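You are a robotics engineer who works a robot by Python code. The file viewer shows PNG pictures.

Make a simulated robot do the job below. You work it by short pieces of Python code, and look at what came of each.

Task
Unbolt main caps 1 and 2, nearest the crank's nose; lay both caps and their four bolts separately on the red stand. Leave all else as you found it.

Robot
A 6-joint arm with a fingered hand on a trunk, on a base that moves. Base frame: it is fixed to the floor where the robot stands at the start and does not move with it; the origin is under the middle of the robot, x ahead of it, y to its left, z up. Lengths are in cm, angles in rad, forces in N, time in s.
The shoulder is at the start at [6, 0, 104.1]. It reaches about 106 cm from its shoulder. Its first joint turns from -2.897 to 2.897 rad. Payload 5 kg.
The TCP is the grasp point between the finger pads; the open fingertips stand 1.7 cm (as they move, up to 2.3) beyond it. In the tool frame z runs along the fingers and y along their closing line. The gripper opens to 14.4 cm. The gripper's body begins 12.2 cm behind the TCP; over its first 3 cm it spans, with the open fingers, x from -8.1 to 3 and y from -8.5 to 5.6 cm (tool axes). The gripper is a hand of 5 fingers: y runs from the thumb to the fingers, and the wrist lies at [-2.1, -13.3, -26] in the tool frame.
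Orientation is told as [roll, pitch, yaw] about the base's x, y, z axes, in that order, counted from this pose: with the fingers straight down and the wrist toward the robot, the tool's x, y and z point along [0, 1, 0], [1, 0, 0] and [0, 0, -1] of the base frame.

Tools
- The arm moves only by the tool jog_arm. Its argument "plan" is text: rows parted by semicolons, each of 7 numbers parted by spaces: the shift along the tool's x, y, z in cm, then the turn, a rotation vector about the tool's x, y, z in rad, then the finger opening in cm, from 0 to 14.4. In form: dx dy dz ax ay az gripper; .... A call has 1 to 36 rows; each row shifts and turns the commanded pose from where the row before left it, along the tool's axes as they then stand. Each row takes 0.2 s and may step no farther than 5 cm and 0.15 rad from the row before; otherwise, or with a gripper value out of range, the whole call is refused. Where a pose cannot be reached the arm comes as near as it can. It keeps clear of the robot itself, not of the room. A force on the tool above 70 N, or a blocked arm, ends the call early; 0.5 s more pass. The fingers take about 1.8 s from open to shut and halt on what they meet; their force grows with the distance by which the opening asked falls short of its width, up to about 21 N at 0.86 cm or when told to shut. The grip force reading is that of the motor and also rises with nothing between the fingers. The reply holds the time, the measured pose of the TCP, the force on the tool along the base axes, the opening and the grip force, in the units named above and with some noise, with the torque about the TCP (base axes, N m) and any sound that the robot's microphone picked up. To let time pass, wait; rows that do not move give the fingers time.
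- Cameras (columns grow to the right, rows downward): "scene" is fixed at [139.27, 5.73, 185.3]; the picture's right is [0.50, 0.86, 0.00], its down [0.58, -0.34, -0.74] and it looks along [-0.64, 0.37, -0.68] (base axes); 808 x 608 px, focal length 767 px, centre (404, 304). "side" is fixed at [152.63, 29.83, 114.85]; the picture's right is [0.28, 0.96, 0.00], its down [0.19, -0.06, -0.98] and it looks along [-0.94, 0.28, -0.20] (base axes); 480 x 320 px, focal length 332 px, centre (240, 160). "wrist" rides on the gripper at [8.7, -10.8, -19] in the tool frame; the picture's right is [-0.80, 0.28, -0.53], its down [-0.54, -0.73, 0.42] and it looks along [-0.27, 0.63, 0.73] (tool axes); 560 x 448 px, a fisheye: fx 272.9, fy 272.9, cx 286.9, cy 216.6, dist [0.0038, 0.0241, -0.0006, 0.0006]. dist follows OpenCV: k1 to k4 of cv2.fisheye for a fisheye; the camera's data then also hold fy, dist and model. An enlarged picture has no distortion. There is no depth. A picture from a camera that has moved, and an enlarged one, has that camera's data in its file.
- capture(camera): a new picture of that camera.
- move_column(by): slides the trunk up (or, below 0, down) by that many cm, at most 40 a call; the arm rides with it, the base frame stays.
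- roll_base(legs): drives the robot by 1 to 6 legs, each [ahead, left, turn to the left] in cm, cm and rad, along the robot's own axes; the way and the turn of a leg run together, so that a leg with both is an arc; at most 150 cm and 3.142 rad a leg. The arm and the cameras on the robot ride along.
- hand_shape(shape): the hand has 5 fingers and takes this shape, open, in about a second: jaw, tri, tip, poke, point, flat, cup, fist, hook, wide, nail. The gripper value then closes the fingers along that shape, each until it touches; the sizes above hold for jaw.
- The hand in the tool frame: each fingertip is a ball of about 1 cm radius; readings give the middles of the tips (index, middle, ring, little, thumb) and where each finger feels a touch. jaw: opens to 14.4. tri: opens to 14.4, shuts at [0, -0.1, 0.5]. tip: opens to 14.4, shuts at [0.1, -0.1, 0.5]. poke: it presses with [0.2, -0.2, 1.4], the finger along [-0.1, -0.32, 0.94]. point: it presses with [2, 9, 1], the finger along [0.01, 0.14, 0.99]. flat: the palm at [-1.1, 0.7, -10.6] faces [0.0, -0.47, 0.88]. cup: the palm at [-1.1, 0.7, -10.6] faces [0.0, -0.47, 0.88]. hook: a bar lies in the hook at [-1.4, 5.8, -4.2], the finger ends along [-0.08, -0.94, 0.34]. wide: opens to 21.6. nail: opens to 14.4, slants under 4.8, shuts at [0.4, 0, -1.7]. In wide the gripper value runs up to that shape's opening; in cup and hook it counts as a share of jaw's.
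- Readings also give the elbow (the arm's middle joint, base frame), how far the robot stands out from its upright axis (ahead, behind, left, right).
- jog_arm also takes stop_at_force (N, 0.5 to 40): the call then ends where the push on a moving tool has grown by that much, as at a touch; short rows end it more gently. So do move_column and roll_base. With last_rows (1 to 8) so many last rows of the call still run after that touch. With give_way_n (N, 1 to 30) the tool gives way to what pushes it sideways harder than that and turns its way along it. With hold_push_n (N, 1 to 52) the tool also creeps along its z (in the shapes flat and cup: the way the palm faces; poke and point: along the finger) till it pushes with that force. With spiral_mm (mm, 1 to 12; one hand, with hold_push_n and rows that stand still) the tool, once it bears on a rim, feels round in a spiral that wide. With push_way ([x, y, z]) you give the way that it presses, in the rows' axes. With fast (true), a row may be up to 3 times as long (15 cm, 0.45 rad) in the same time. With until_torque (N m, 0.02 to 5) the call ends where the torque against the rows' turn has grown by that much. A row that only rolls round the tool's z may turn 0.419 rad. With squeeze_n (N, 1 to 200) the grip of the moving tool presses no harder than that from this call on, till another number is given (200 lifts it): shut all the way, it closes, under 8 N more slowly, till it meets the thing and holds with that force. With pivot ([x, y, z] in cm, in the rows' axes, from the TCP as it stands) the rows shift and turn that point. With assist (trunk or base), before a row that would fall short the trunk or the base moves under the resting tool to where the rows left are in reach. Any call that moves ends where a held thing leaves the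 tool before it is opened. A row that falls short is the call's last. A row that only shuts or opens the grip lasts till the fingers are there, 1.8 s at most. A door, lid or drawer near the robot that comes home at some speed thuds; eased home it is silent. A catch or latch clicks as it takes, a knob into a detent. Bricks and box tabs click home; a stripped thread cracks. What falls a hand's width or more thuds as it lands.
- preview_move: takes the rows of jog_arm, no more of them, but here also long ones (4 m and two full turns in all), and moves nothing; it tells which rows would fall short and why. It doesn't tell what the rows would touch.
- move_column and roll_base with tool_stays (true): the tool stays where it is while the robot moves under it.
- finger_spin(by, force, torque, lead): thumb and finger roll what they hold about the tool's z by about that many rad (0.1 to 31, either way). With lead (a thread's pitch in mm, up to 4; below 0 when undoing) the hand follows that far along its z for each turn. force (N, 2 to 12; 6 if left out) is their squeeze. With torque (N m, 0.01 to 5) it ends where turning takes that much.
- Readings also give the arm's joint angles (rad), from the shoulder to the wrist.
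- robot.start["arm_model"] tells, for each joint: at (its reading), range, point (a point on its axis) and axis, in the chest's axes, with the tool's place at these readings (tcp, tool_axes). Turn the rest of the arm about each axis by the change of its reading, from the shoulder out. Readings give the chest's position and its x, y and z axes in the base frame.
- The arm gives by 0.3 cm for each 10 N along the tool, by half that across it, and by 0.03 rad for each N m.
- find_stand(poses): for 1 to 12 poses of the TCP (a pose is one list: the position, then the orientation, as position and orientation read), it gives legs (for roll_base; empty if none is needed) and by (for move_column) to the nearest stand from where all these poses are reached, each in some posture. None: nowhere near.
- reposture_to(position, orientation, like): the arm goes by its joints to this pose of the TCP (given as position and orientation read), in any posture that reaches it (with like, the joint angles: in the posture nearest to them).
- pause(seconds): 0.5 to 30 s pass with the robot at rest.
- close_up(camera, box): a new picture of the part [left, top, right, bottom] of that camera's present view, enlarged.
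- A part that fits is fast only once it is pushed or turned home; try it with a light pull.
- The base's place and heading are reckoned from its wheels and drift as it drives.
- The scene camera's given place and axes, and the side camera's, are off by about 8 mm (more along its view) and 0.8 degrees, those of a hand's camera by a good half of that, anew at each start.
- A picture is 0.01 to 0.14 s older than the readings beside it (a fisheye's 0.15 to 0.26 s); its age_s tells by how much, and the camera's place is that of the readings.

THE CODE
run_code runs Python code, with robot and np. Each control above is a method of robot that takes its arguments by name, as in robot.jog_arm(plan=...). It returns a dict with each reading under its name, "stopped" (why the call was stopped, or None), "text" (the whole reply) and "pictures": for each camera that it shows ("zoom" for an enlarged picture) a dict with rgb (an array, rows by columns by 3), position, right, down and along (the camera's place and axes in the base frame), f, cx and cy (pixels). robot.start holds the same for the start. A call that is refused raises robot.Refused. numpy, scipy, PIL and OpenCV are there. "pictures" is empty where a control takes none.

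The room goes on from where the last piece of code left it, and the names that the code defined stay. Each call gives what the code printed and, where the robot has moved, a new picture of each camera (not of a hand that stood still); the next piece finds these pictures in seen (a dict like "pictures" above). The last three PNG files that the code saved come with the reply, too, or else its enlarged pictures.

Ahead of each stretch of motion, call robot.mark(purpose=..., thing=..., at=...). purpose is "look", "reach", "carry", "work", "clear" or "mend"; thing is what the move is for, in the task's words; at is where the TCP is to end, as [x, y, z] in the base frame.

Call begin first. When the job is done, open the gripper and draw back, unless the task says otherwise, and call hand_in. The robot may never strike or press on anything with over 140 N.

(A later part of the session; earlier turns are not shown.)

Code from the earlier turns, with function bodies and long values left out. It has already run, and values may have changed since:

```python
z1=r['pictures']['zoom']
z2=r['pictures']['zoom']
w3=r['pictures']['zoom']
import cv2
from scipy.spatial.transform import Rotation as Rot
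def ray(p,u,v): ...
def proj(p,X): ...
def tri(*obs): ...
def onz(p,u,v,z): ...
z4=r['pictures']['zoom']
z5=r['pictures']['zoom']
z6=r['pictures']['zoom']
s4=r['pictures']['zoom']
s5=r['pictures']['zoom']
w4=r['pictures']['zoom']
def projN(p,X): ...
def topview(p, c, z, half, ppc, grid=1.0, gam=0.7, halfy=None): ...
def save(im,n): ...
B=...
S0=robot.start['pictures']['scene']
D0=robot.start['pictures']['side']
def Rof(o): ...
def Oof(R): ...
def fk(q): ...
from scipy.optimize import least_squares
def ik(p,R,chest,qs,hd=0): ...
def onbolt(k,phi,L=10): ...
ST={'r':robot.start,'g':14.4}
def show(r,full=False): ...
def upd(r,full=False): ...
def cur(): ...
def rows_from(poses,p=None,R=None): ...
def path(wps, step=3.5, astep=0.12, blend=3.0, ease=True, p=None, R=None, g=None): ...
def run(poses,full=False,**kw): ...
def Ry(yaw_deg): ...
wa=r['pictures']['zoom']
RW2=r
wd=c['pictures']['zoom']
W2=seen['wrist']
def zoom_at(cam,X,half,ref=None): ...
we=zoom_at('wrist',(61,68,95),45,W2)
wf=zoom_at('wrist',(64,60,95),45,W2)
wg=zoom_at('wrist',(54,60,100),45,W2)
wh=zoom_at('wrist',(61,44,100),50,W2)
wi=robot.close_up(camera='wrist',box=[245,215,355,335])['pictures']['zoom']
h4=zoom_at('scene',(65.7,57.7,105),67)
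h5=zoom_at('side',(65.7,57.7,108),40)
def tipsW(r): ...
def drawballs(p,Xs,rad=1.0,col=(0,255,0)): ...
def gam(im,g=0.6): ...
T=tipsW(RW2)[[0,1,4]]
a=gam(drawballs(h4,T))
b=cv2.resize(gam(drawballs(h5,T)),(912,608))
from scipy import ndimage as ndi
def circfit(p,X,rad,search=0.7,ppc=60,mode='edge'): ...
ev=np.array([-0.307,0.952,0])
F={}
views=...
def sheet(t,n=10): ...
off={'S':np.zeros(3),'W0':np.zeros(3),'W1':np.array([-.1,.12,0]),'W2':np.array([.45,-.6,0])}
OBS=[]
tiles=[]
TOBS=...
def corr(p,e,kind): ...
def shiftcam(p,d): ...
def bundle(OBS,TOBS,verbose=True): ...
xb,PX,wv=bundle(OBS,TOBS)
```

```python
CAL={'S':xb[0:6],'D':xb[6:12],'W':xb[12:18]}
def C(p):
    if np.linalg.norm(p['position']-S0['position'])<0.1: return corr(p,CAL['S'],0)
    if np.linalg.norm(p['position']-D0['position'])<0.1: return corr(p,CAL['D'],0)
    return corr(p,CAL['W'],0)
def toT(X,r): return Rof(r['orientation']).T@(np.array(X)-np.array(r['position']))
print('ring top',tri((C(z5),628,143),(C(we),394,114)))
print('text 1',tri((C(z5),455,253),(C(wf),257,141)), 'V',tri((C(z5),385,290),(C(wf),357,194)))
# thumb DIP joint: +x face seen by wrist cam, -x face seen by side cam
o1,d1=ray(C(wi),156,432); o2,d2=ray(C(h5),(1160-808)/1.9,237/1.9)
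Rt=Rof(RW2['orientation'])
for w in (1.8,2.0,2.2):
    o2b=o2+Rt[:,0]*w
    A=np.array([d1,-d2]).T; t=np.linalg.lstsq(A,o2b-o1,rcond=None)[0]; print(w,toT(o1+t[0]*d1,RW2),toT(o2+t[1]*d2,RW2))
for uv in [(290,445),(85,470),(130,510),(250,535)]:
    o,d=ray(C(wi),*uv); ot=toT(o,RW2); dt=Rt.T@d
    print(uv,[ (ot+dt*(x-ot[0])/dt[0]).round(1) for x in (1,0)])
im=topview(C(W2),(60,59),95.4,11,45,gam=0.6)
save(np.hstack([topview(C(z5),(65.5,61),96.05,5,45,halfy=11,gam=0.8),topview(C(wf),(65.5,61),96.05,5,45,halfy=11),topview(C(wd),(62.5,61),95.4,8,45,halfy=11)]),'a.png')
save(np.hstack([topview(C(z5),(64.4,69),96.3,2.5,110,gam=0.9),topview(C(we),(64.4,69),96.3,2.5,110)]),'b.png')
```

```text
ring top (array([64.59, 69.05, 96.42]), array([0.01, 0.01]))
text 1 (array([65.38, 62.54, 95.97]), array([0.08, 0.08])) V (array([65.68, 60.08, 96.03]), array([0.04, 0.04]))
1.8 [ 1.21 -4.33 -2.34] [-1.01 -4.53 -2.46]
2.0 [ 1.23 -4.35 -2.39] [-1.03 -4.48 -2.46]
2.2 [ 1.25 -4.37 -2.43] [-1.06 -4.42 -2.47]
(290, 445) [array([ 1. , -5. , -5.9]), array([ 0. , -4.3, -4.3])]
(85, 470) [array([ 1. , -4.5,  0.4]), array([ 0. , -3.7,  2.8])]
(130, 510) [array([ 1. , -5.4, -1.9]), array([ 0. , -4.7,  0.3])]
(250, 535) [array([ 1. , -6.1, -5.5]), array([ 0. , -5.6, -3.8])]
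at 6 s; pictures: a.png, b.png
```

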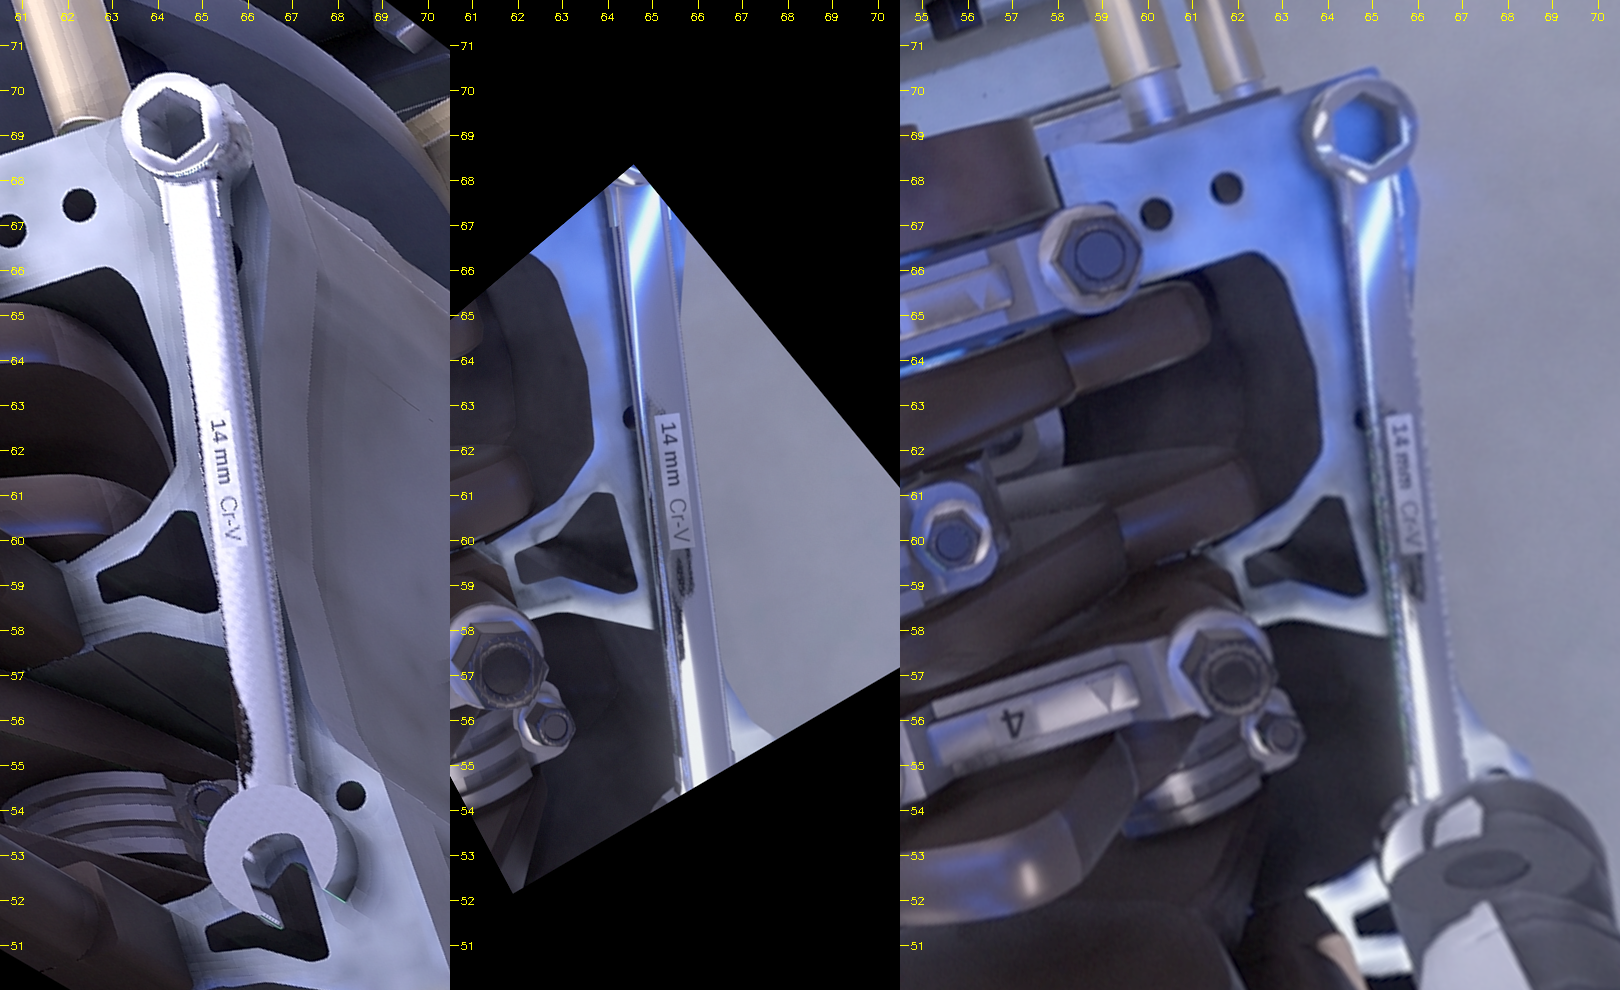

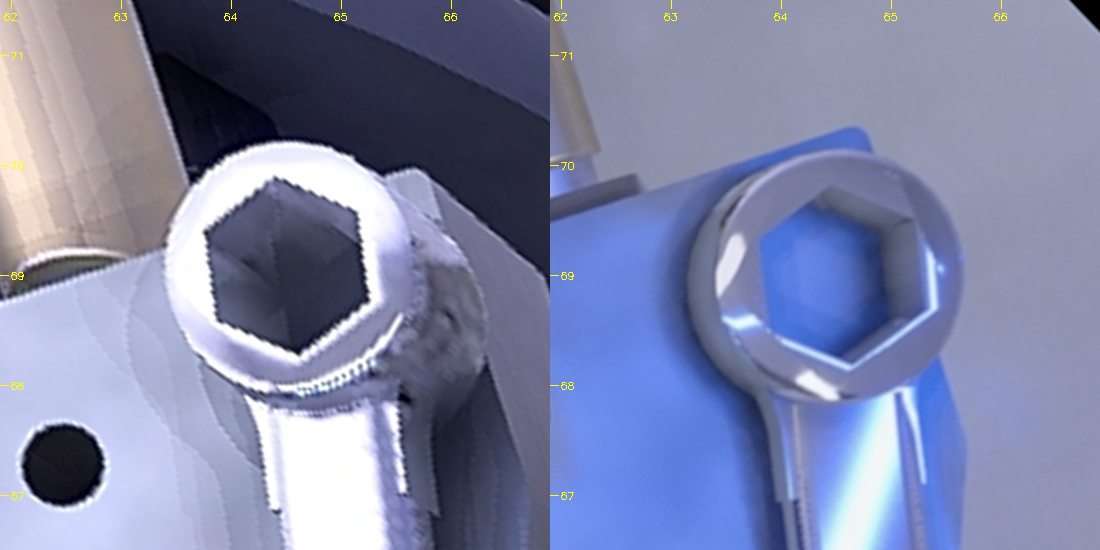

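```python
SP0=dict(ring=np.array([64.58,69.05,96.4]),ang=97.05)
robot.mark(purpose='reach',thing='14 mm spanner',at=[66.2,57.0,96.3])
r=run(path([([66.25,56.95,103],Ry(7.05),2.8),([66.25,56.95,99.0],Ry(7.05),2.6)],step=2.5))
def look(X,w=40,s=67,d=40):
    Wc=robot.capture(camera='wrist')['pictures']['wrist']
    return C(zoom_at('wrist',X,w,Wc)),C(zoom_at('scene',X,s,S0)),C(zoom_at('side',X,d,D0))
def trio(a,b,c,name='a.png',balls=None):
    f=lambda p: gam(drawballs(p,balls) if balls is not None else p['rgb'],0.7)
    save(np.hstack([cv2.resize(f(a),(608,608)),f(b)]),name); save(cv2.resize(f(c),(960,640),interpolation=cv2.INTER_CUBIC),'s_'+name)
a,b,c=look((65,57,97.5),w=55)
print(r['fingertips'],tipsW(r))
trio(a,b,c,balls=tipsW(r)[[0,1,4]])
```

```text
t 7.7 pos [66.15, 57.17, 98.96] ori [0.001, 0.006, 0.124] F [0.2, -0.5, 0.4] T [-0.01, 0.03, -0.03] w 2.61 ff 0.1 stopped: None
[[1.18, 2.27, 0.51], [-1.18, 2.36, 0.66], [-3.56, -1.01, -7.92], [-5.11, -1.2, -8.81], [0.03, -2.36, 0.53]] [[ 68.25  58.62  98.44]
 [ 68.63  56.29  98.28]
 [ 65.64  53.51 106.88]
 [ 65.64  51.95 107.77]
 [ 63.8   56.91  98.44]]
at 8 s; pictures: scene, wrist, side, a.png, s_a.png
```

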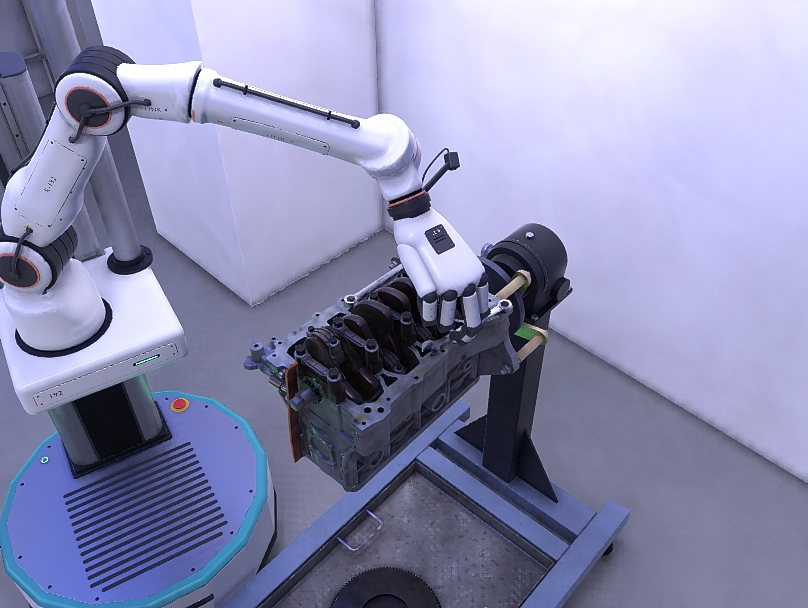

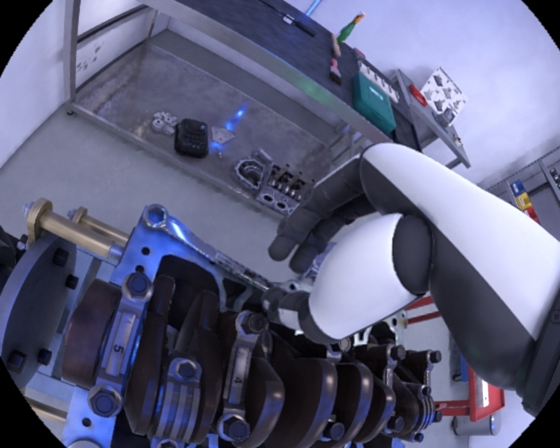

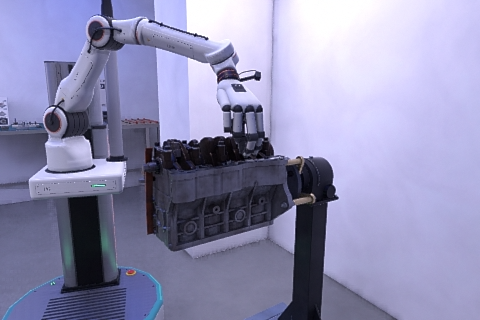

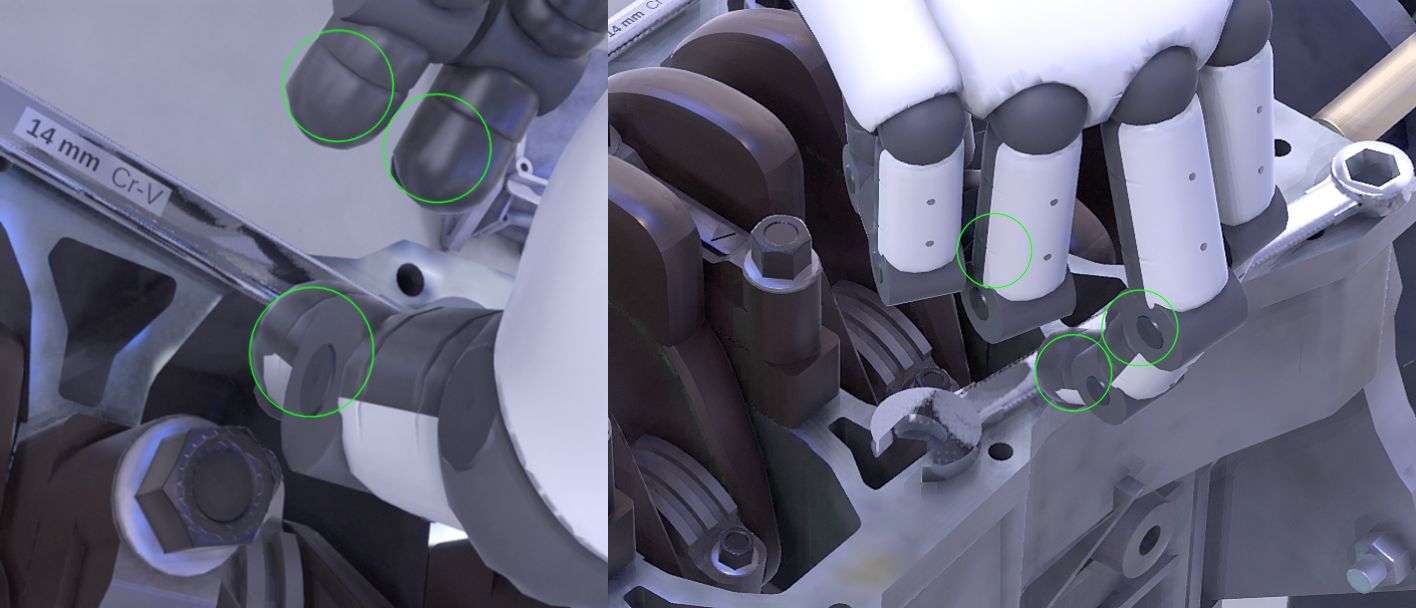

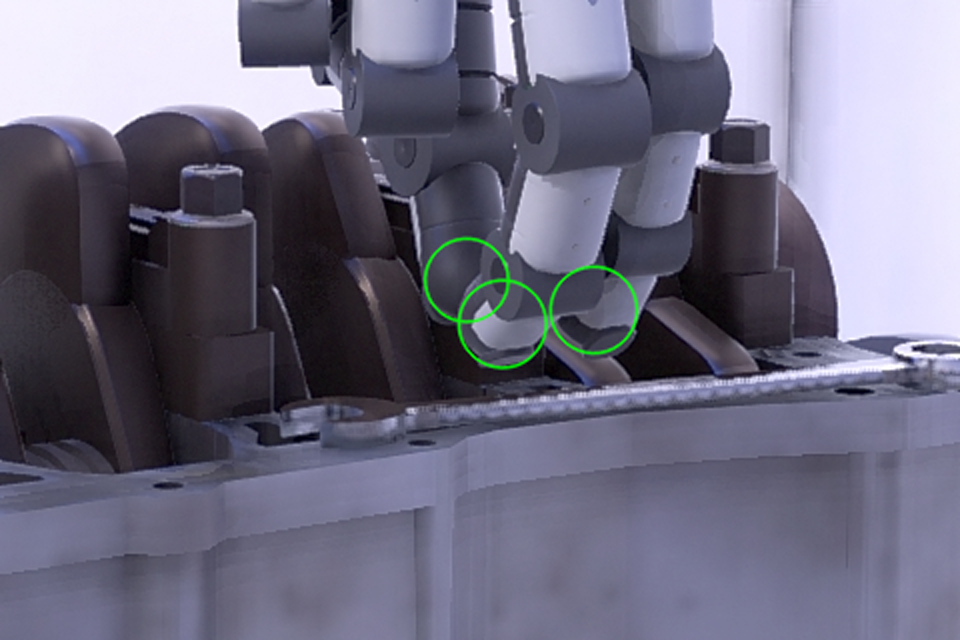

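```python
W3a=a
r=run(path([([66.22,57.02,98.0],Ry(7.05),2.6),([66.22,57.02,96.35],Ry(7.05),2.6)],step=0.5,blend=0.5),True,stop_at_force=4)
a,b,c=look((65,57,96.5),w=55)
print(tipsW(r))
trio(a,b,c,balls=tipsW(r)[[0,1,4]])
```

```text
t 9.4 pos [66.24, 56.9, 96.38] ori [-0.004, -0.004, 0.124] F [0.0, -0.3, 0.8] T [-0.04, 0.0, 0.02] w 2.58 ff 0.1 stopped: None
clock: 9.4
position: [66.24, 56.9, 96.38]
orientation: [-0.004, -0.004, 0.124]
contact_force: [0.0, -0.3, 0.8]
wrist_torque: [-0.04, 0.0, 0.02]
grip_width: 2.58
finger_force: 0.1
shape: tri
fingertips: [[1.18, 2.27, 0.51], [-1.18, 2.36, 0.66], [-3.56, -1.01, -7.92], [-5.11, -1.2, -8.81], [0.03, -2.36, 0.53]]
touch: [-, [-1.69, 1.63, 1.07], -, -, -]
joint angles: [-0.972, 0.51, 0.0, 1.417, -0.913, 1.009, 0.916]
elbow: [30.57, 20.34, 132.95]
joints allow a turn about the tool's z of: [1.047, -2.269]
trunk travel left (down, up): [-45.0, 14.0]
robot x, y, heading: [12.87, 3.33, 0.002]
stands out: [61.3, 31.9, 62.8, 31.9]
chest position: [13.04, 3.42, 104.16]
chest axes: [[1.0, 0.0008, -0.0007], [-0.0008, 1.0, -0.0019], [0.0007, 0.0019, 1.0]]
[[ 68.35  58.35  95.87]
 [ 68.73  56.02  95.73]
 [ 65.64  53.27 104.31]
 [ 65.64  51.71 105.21]
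 [ 63.9   56.64  95.84]]
at 9 s; pictures: scene, wrist, side, a.png, s_a.png
```

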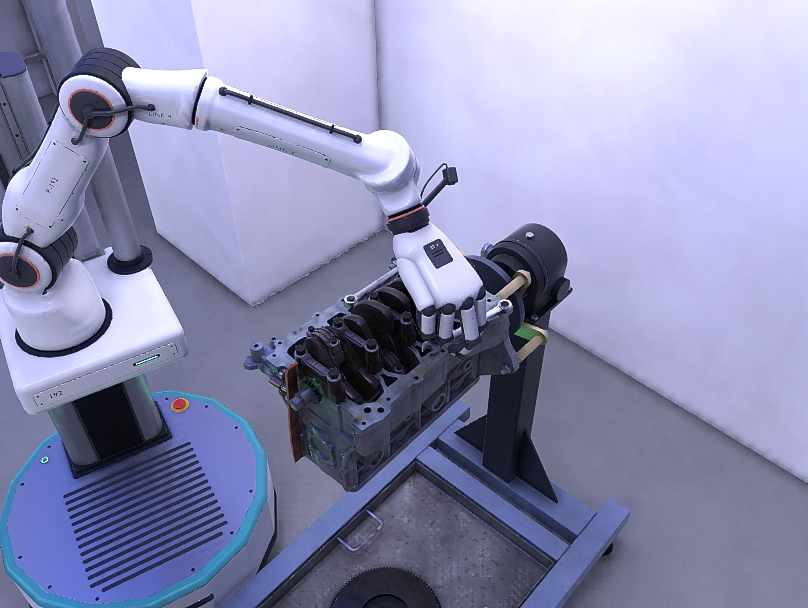

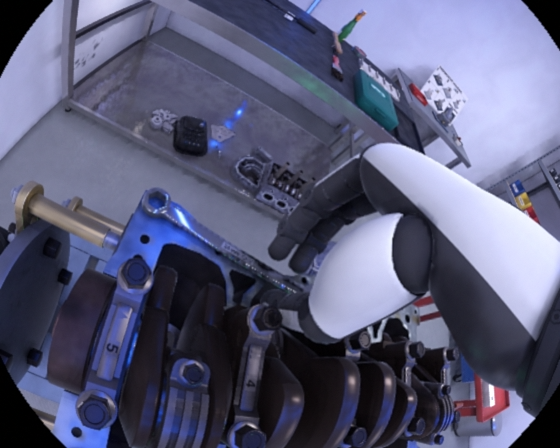

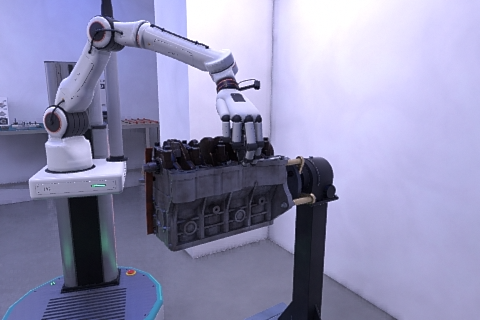

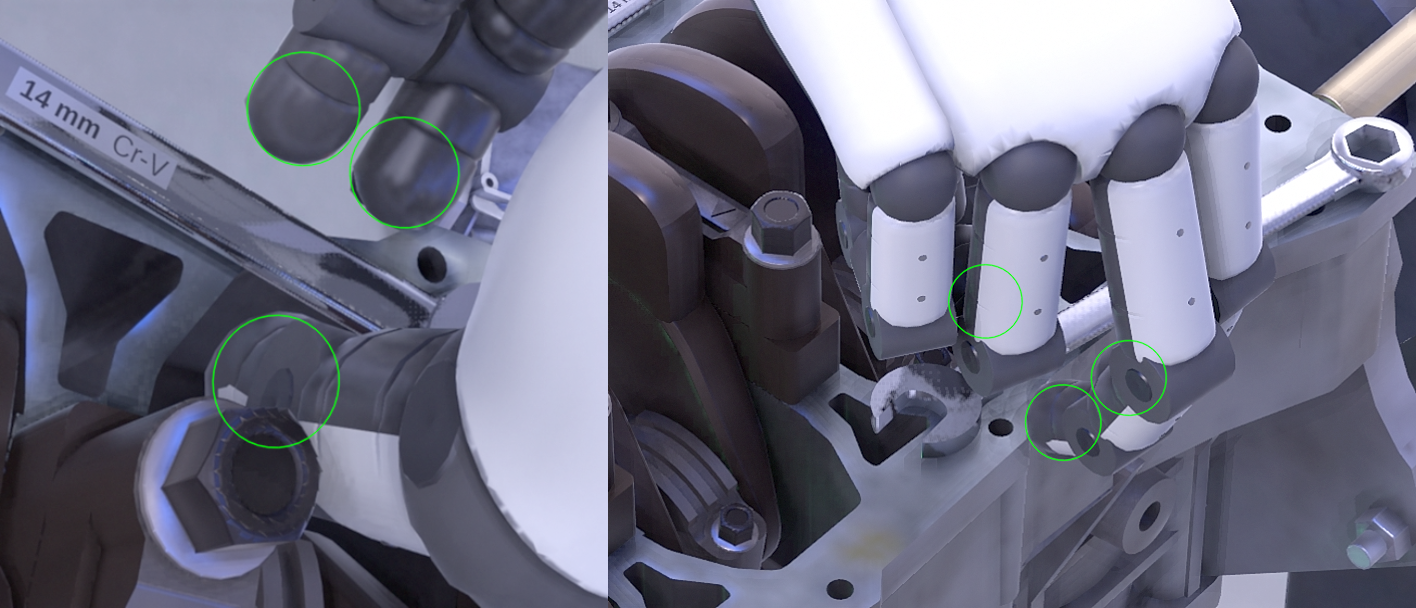

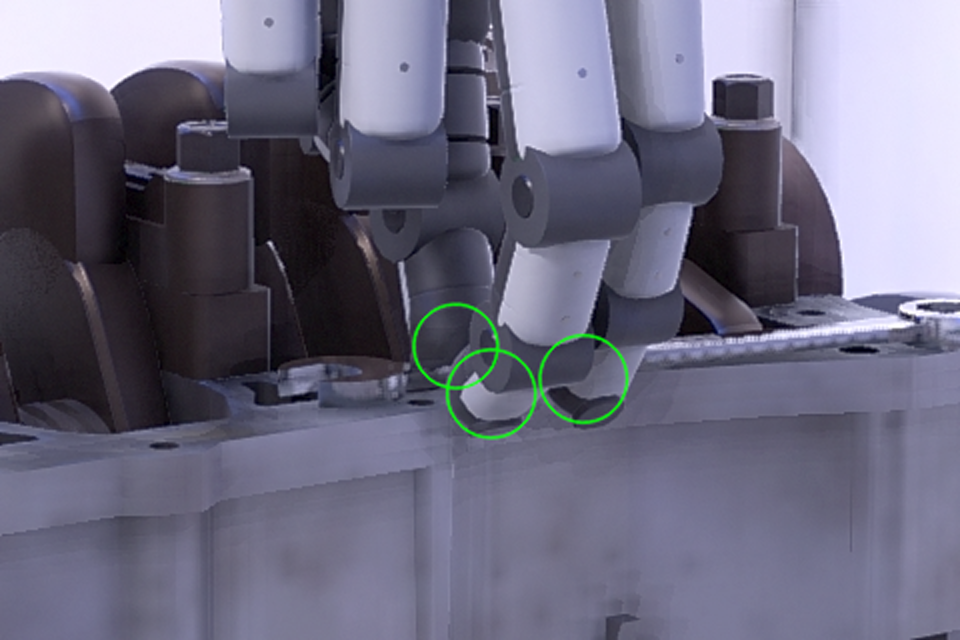

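```python
def jog(plan,full=False,**kw):
    r=robot.jog_arm(plan=plan,**kw); ST['g']=float(plan.split(';')[-1].split()[-1]); return upd(r,full)
r=jog('0.25 0 0 0 0 0 2.3; 0.2 0 0 0 0 0 1.8; 0 0 0 0 0 0 0; 0 0 0 0 0 0 0; 0 0 0 0 0 0 0',True)
RG0=r
a,b,c=look((65,57,96.5),w=55)
print(tipsW(r))
trio(a,b,c,balls=tipsW(r)[[0,1,4]])
```

```text
t 11.2 pos [66.22, 57.39, 96.27] ori [-0.007, -0.002, 0.124] F [1.7, -0.1, 2.3] T [-0.01, 0.0, 0.03] w 1.83 ff 5.1 stopped: None
clock: 11.2
position: [66.22, 57.39, 96.27]
orientation: [-0.007, -0.002, 0.124]
contact_force: [1.7, -0.1, 2.3]
mean force: [0.61, -0.22, 1.31]
wrist_torque: [-0.01, 0.0, 0.03]
grip_width: 1.83
finger_force: 5.1
shape: tri
fingertips: [[1.21, 1.75, 0.44], [-1.22, 1.78, 0.49], [-3.66, -0.98, -8.61], [-5.28, -0.97, -9.39], [0.01, -1.55, 0.28]]
touch: [-, [-1.52, 1.2, 0.97], -, -, [0.43, -1.02, 0.88]]
joint angles: [-0.977, 0.52, 0.0, 1.4, -0.915, 1.018, 0.915]
elbow: [30.5, 20.75, 132.77]
joints allow a turn about the tool's z of: [1.047, -2.269]
trunk travel left (down, up): [-45.0, 14.0]
robot x, y, heading: [12.87, 3.33, 0.002]
stands out: [61.0, 31.9, 63.3, 31.9]
chest position: [13.04, 3.42, 104.16]
chest axes: [[1.0, 0.0008, -0.0007], [-0.0008, 1.0, -0.0019], [0.0007, 0.0019, 1.0]]
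[[ 67.81  58.8   95.83]
 [ 68.14  56.4   95.79]
 [ 65.68  53.69 104.9 ]
 [ 65.88  52.09 105.69]
 [ 64.68  57.21  95.99]]
at 11 s; pictures: scene, wrist, side, a.png, s_a.png
```

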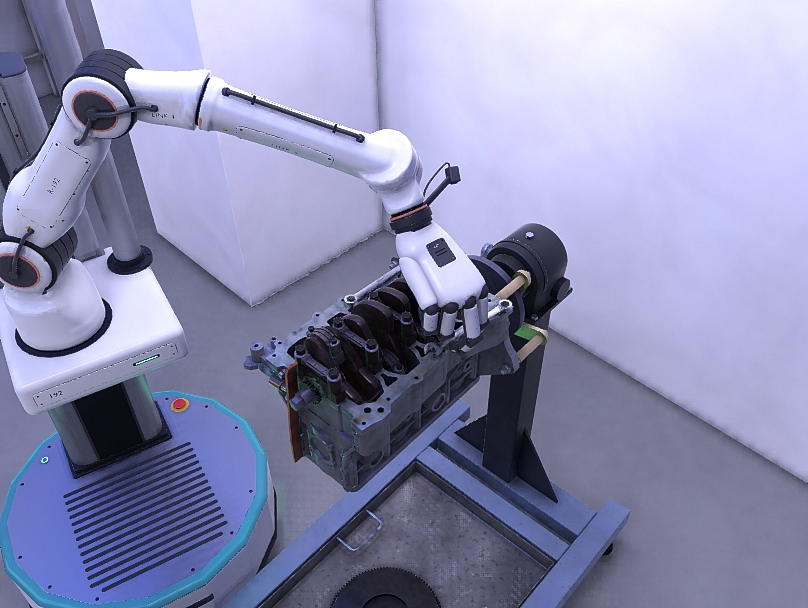

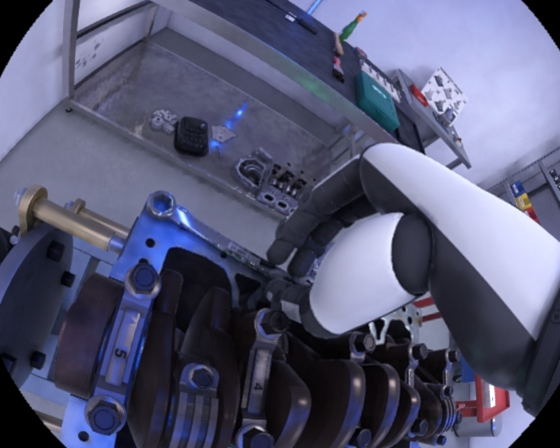

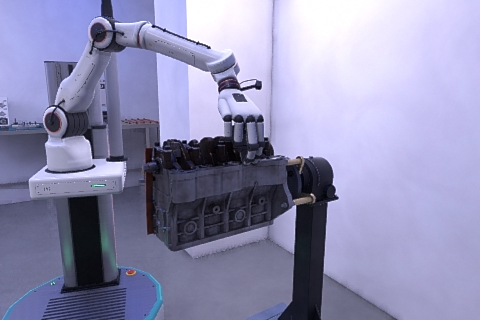

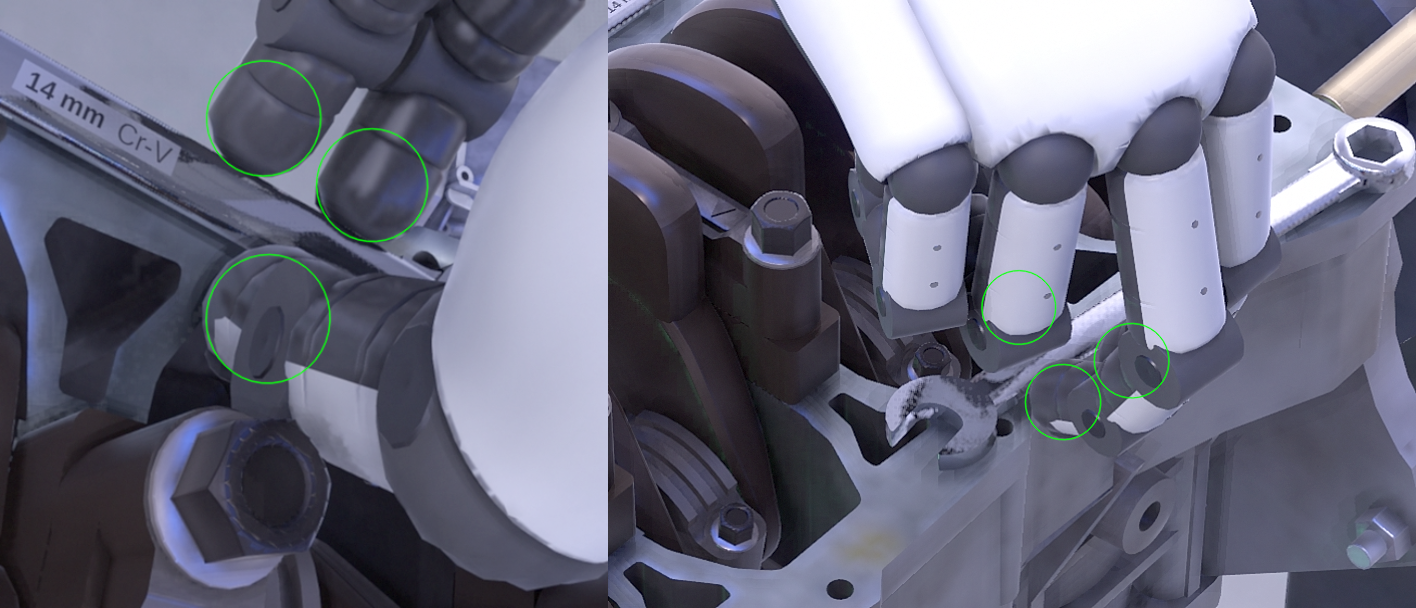

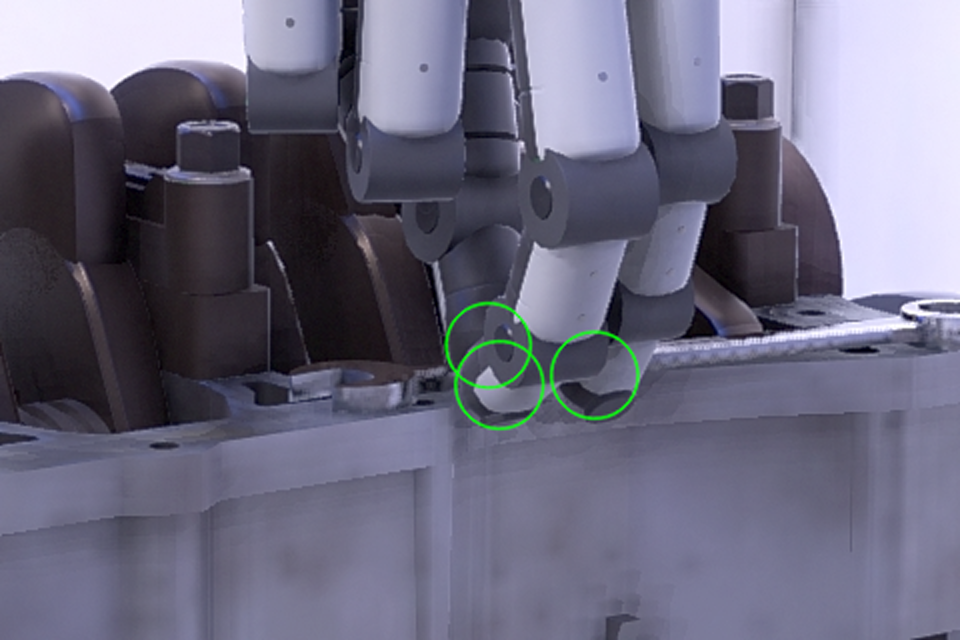

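```python
r=jog('0 0 -0.1 0 0 0 0; 0 0 -0.08 0 0 0 0; 0 0 0 0 0 0 0; 0 0 0 0 0 0 0; 0 0 0 0 0 0 0',True)
a,b,c=look((65,57,96.5),w=55)
print(tipsW(r))
trio(a,b,c)
```

```text
t 12.7 pos [66.18, 57.45, 96.5] ori [-0.006, -0.004, 0.126] F [1.7, 2.4, 2.3] T [0.0, 0.01, 0.07] w 1.4 ff 13.2 stopped: None
clock: 12.7
position: [66.18, 57.45, 96.5]
orientation: [-0.006, -0.004, 0.126]
contact_force: [1.7, 2.4, 2.3]
mean force: [1.16, 0.89, 0.48]
wrist_torque: [0.0, 0.01, 0.07]
grip_width: 1.4
finger_force: 13.2
shape: tri
fingertips: [[1.15, 1.59, 0.48], [-1.16, 1.74, 0.51], [-3.5, -0.91, -8.72], [-5.16, -0.96, -9.51], [0.02, -1.25, 0.3]]
touch: [[1.3, 0.81, 0.73], [-1.69, 1.13, 1.21], -, -, [0.1, -0.43, 0.72]]
joint angles: [-0.976, 0.518, 0.0, 1.398, -0.913, 1.019, 0.911]
elbow: [30.85, 20.56, 132.64]
joints allow a turn about the tool's z of: [1.047, -2.094]
trunk travel left (down, up): [-45.0, 14.0]
robot x, y, heading: [12.87, 3.33, 0.002]
stands out: [60.9, 31.9, 63.2, 31.9]
chest position: [13.05, 3.43, 104.16]
chest axes: [[1.0, 0.0008, -0.0008], [-0.0008, 1.0, -0.002], [0.0008, 0.002, 1.0]]
[[ 67.62  58.79  96.02]
 [ 68.05  56.52  96.  ]
 [ 65.68  53.91 105.24]
 [ 65.83  52.26 106.04]
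 [ 64.94  57.31  96.19]]
at 13 s; pictures: scene, wrist, side, a.png, s_a.png
```

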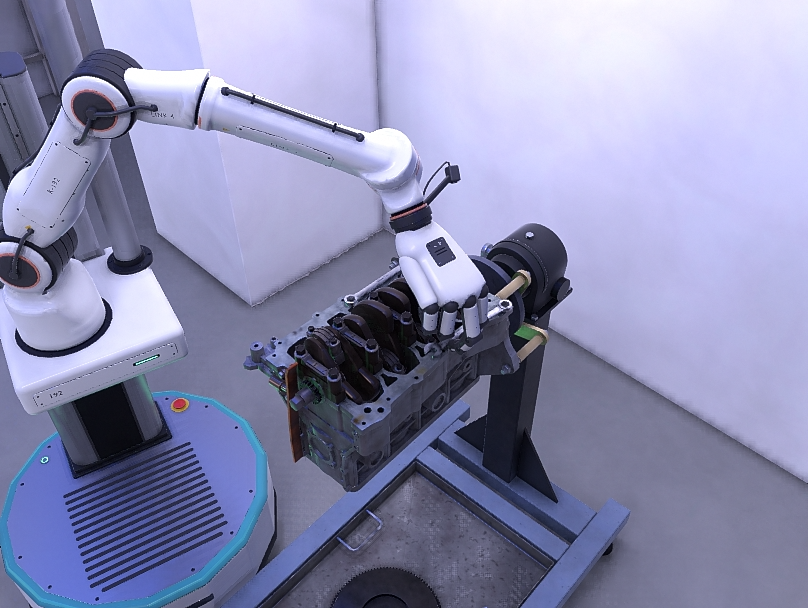

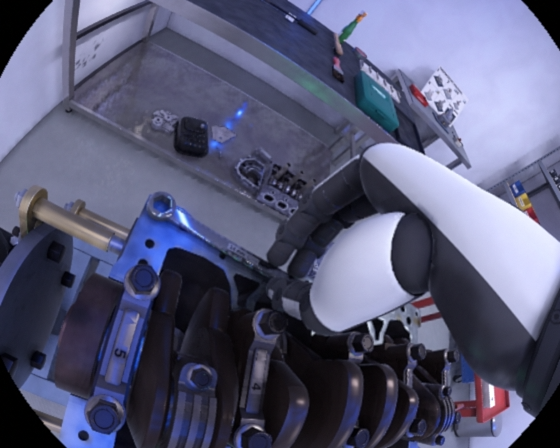

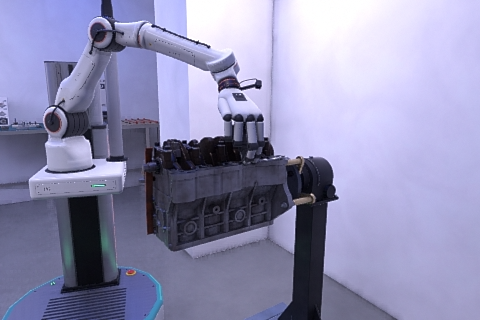

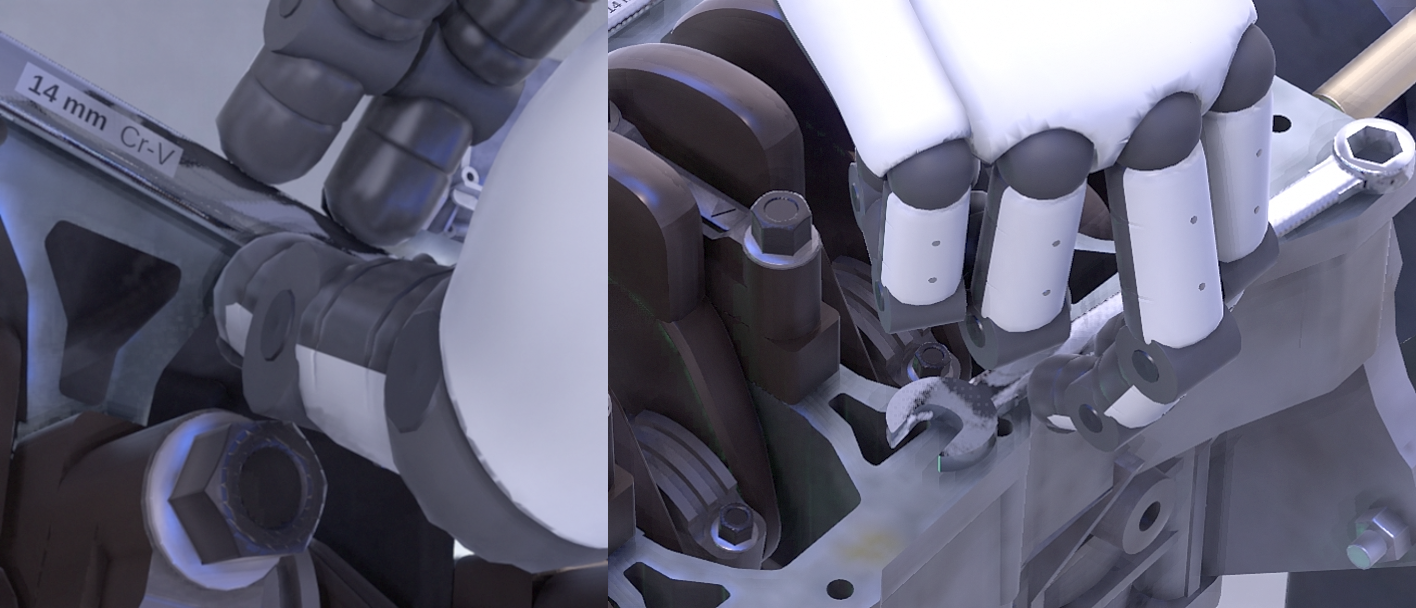

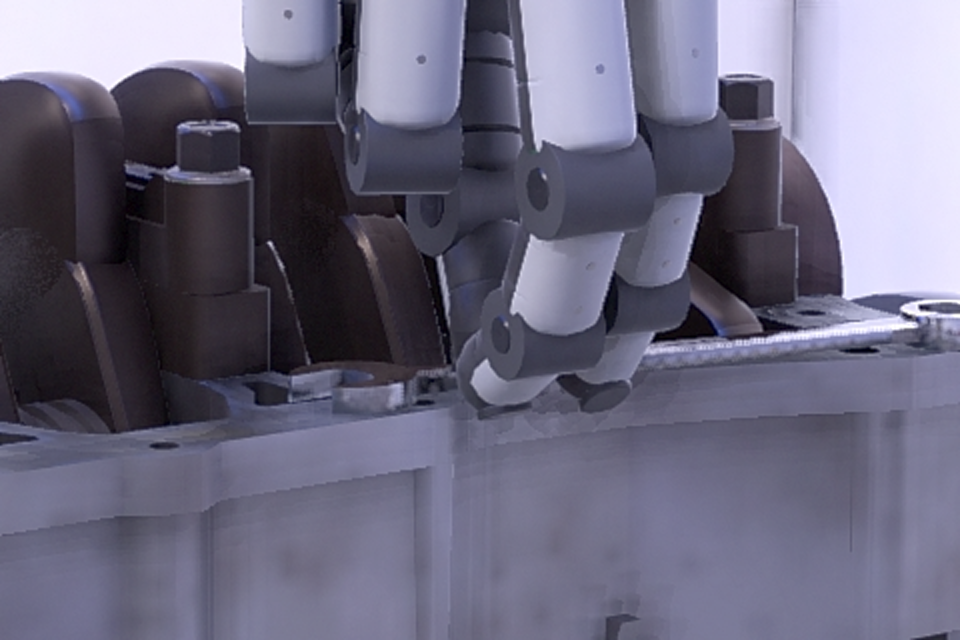

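```python
RG1=r
robot.mark(purpose='carry',thing='14 mm spanner',at=[66.2,57.4,104])
r=jog('0 0 -0.15 0 0 0 0; 0 0 -0.2 0 0 0 0; 0 0 -0.3 0 0 0 0; 0 0 -0.5 0 0 0 0; 0 0 -0.7 0 0 0 0; 0 0 -0.5 0 0 0 0',True)
a,b,c=look((65.5,61,98),w=75,s=80)
print(tipsW(r))
trio(a,b,c)
```

```text
t 14.4 pos [66.04, 57.6, 98.66] ori [-0.005, -0.003, 0.123] F [-0.1, 0.7, -0.5] T [0.0, 0.01, 0.03] w 0.79 ff 21.2 stopped: None
clock: 14.4
position: [66.04, 57.6, 98.66]
orientation: [-0.005, -0.003, 0.123]
contact_force: [-0.1, 0.7, -0.5]
wrist_torque: [0.0, 0.01, 0.03]
grip_width: 0.79
finger_force: 21.2
shape: tri
fingertips: [[1.13, 1.04, 0.34], [-1.35, 1.29, 0.42], [-3.47, -0.57, -9.18], [-5.21, -0.77, -9.91], [0.0, -0.42, 0.04]]
touch: [-, [-0.79, 0.74, 1.35], -, -, [-0.3, -0.08, 0.77]]
joint angles: [-0.977, 0.503, 0.0, 1.365, -0.904, 1.07, 0.86]
elbow: [30.27, 20.36, 133.11]
joints allow a turn about the tool's z of: [1.047, -2.094]
trunk travel left (down, up): [-45.0, 14.0]
robot x, y, heading: [12.87, 3.33, 0.002]
stands out: [60.5, 31.9, 63.3, 31.9]
chest position: [13.04, 3.43, 104.15]
chest axes: [[1.0, 0.0008, -0.0008], [-0.0008, 1.0, -0.002], [0.0008, 0.002, 1.0]]
[[ 66.93  58.85  98.32]
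 [ 67.49  56.42  98.25]
 [ 65.87  54.13 107.86]
 [ 65.88  52.38 108.59]
 [ 65.62  57.55  98.62]]
at 14 s; pictures: scene, wrist, side, a.png, s_a.png
```

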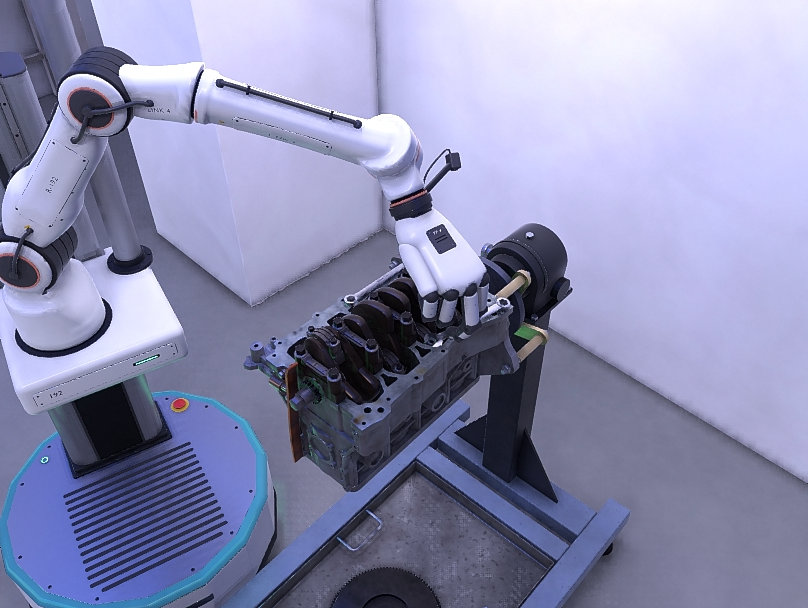

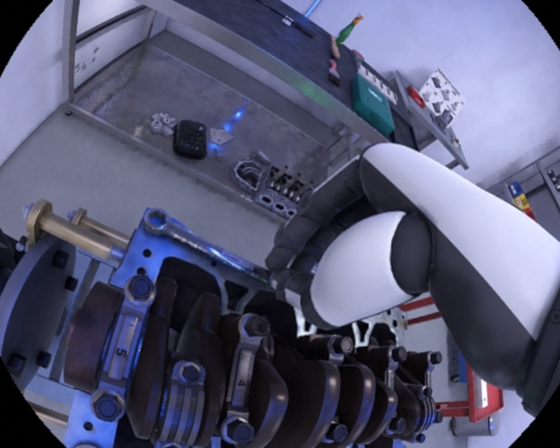

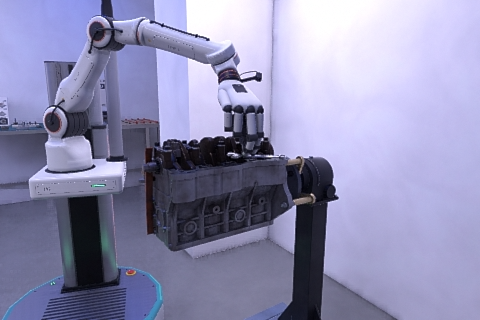

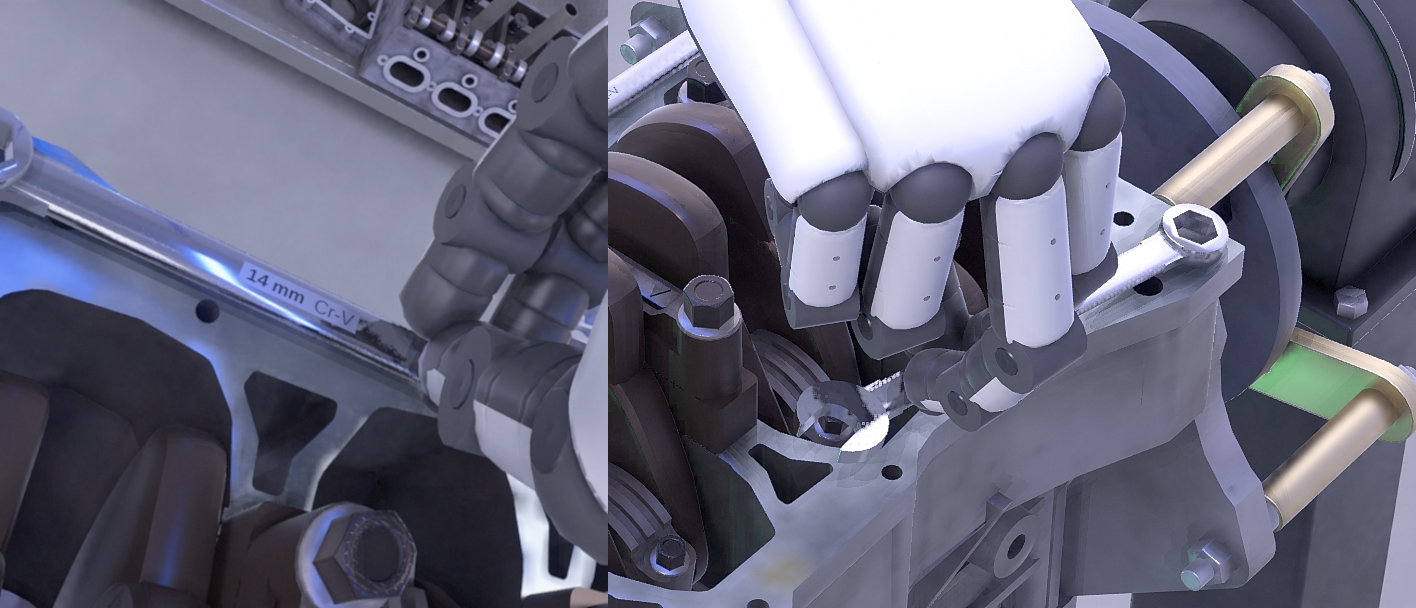

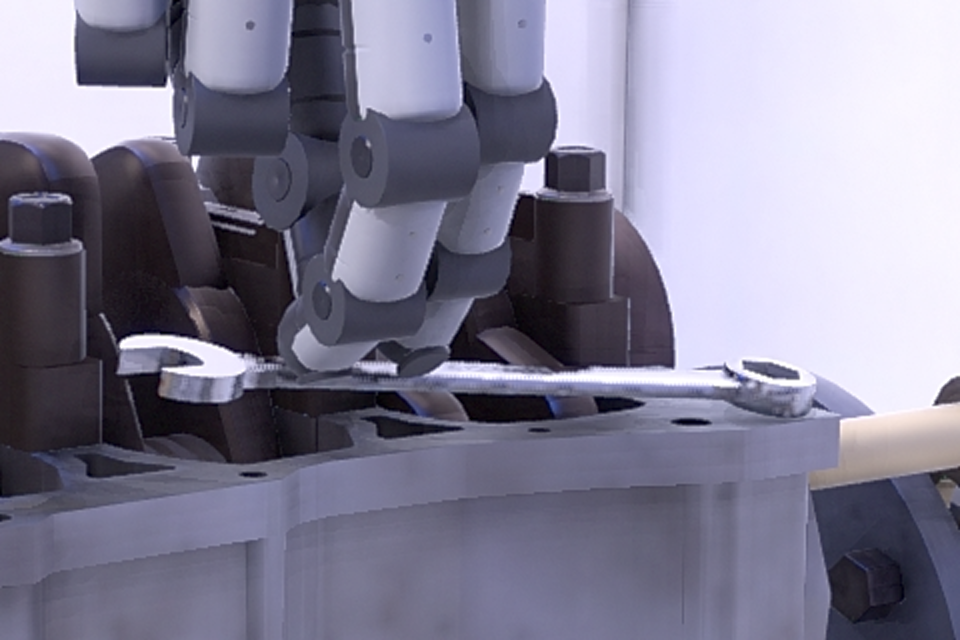

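```python
print('ring',tri((b,586,228),(c,385,185)))
print('jaw tip outer',tri((b,232,451),(c,80,188)),' jaw tip inner',tri((b,192,430),(c,60,174)))
print('text',[onz(a,248,272,z) for z in (96.5,97,97.5)],[onz(a,355,322,z) for z in (97,97.5,98)])
save(np.hstack([topview(C(z5),(65.5,58),95.4,6,40,halfy=13,gam=0.8),topview(b,(65.5,58),95.4,6,40,halfy=13,gam=0.8),topview(a,(65.5,58),95.4,6,40,halfy=13,gam=0.7)]),'a.png')
```

```text
ring (array([64.23, 68.95, 96.47]), array([0.01, 0.01]))
jaw tip outer (array([68.16, 52.4 , 97.87]), array([0.05, 0.05]))  jaw tip inner (array([67.11, 51.66, 98.32]), array([0.03, 0.03]))
text [array([65.48, 61.79, 96.5 ]), array([65.22, 61.86, 97.  ]), array([64.96, 61.94, 97.5 ])] [array([65.89, 58.79, 97.  ]), array([65.61, 58.94, 97.5 ]), array([65.33, 59.09, 98.  ])]
at 14 s; pictures: a.png
```

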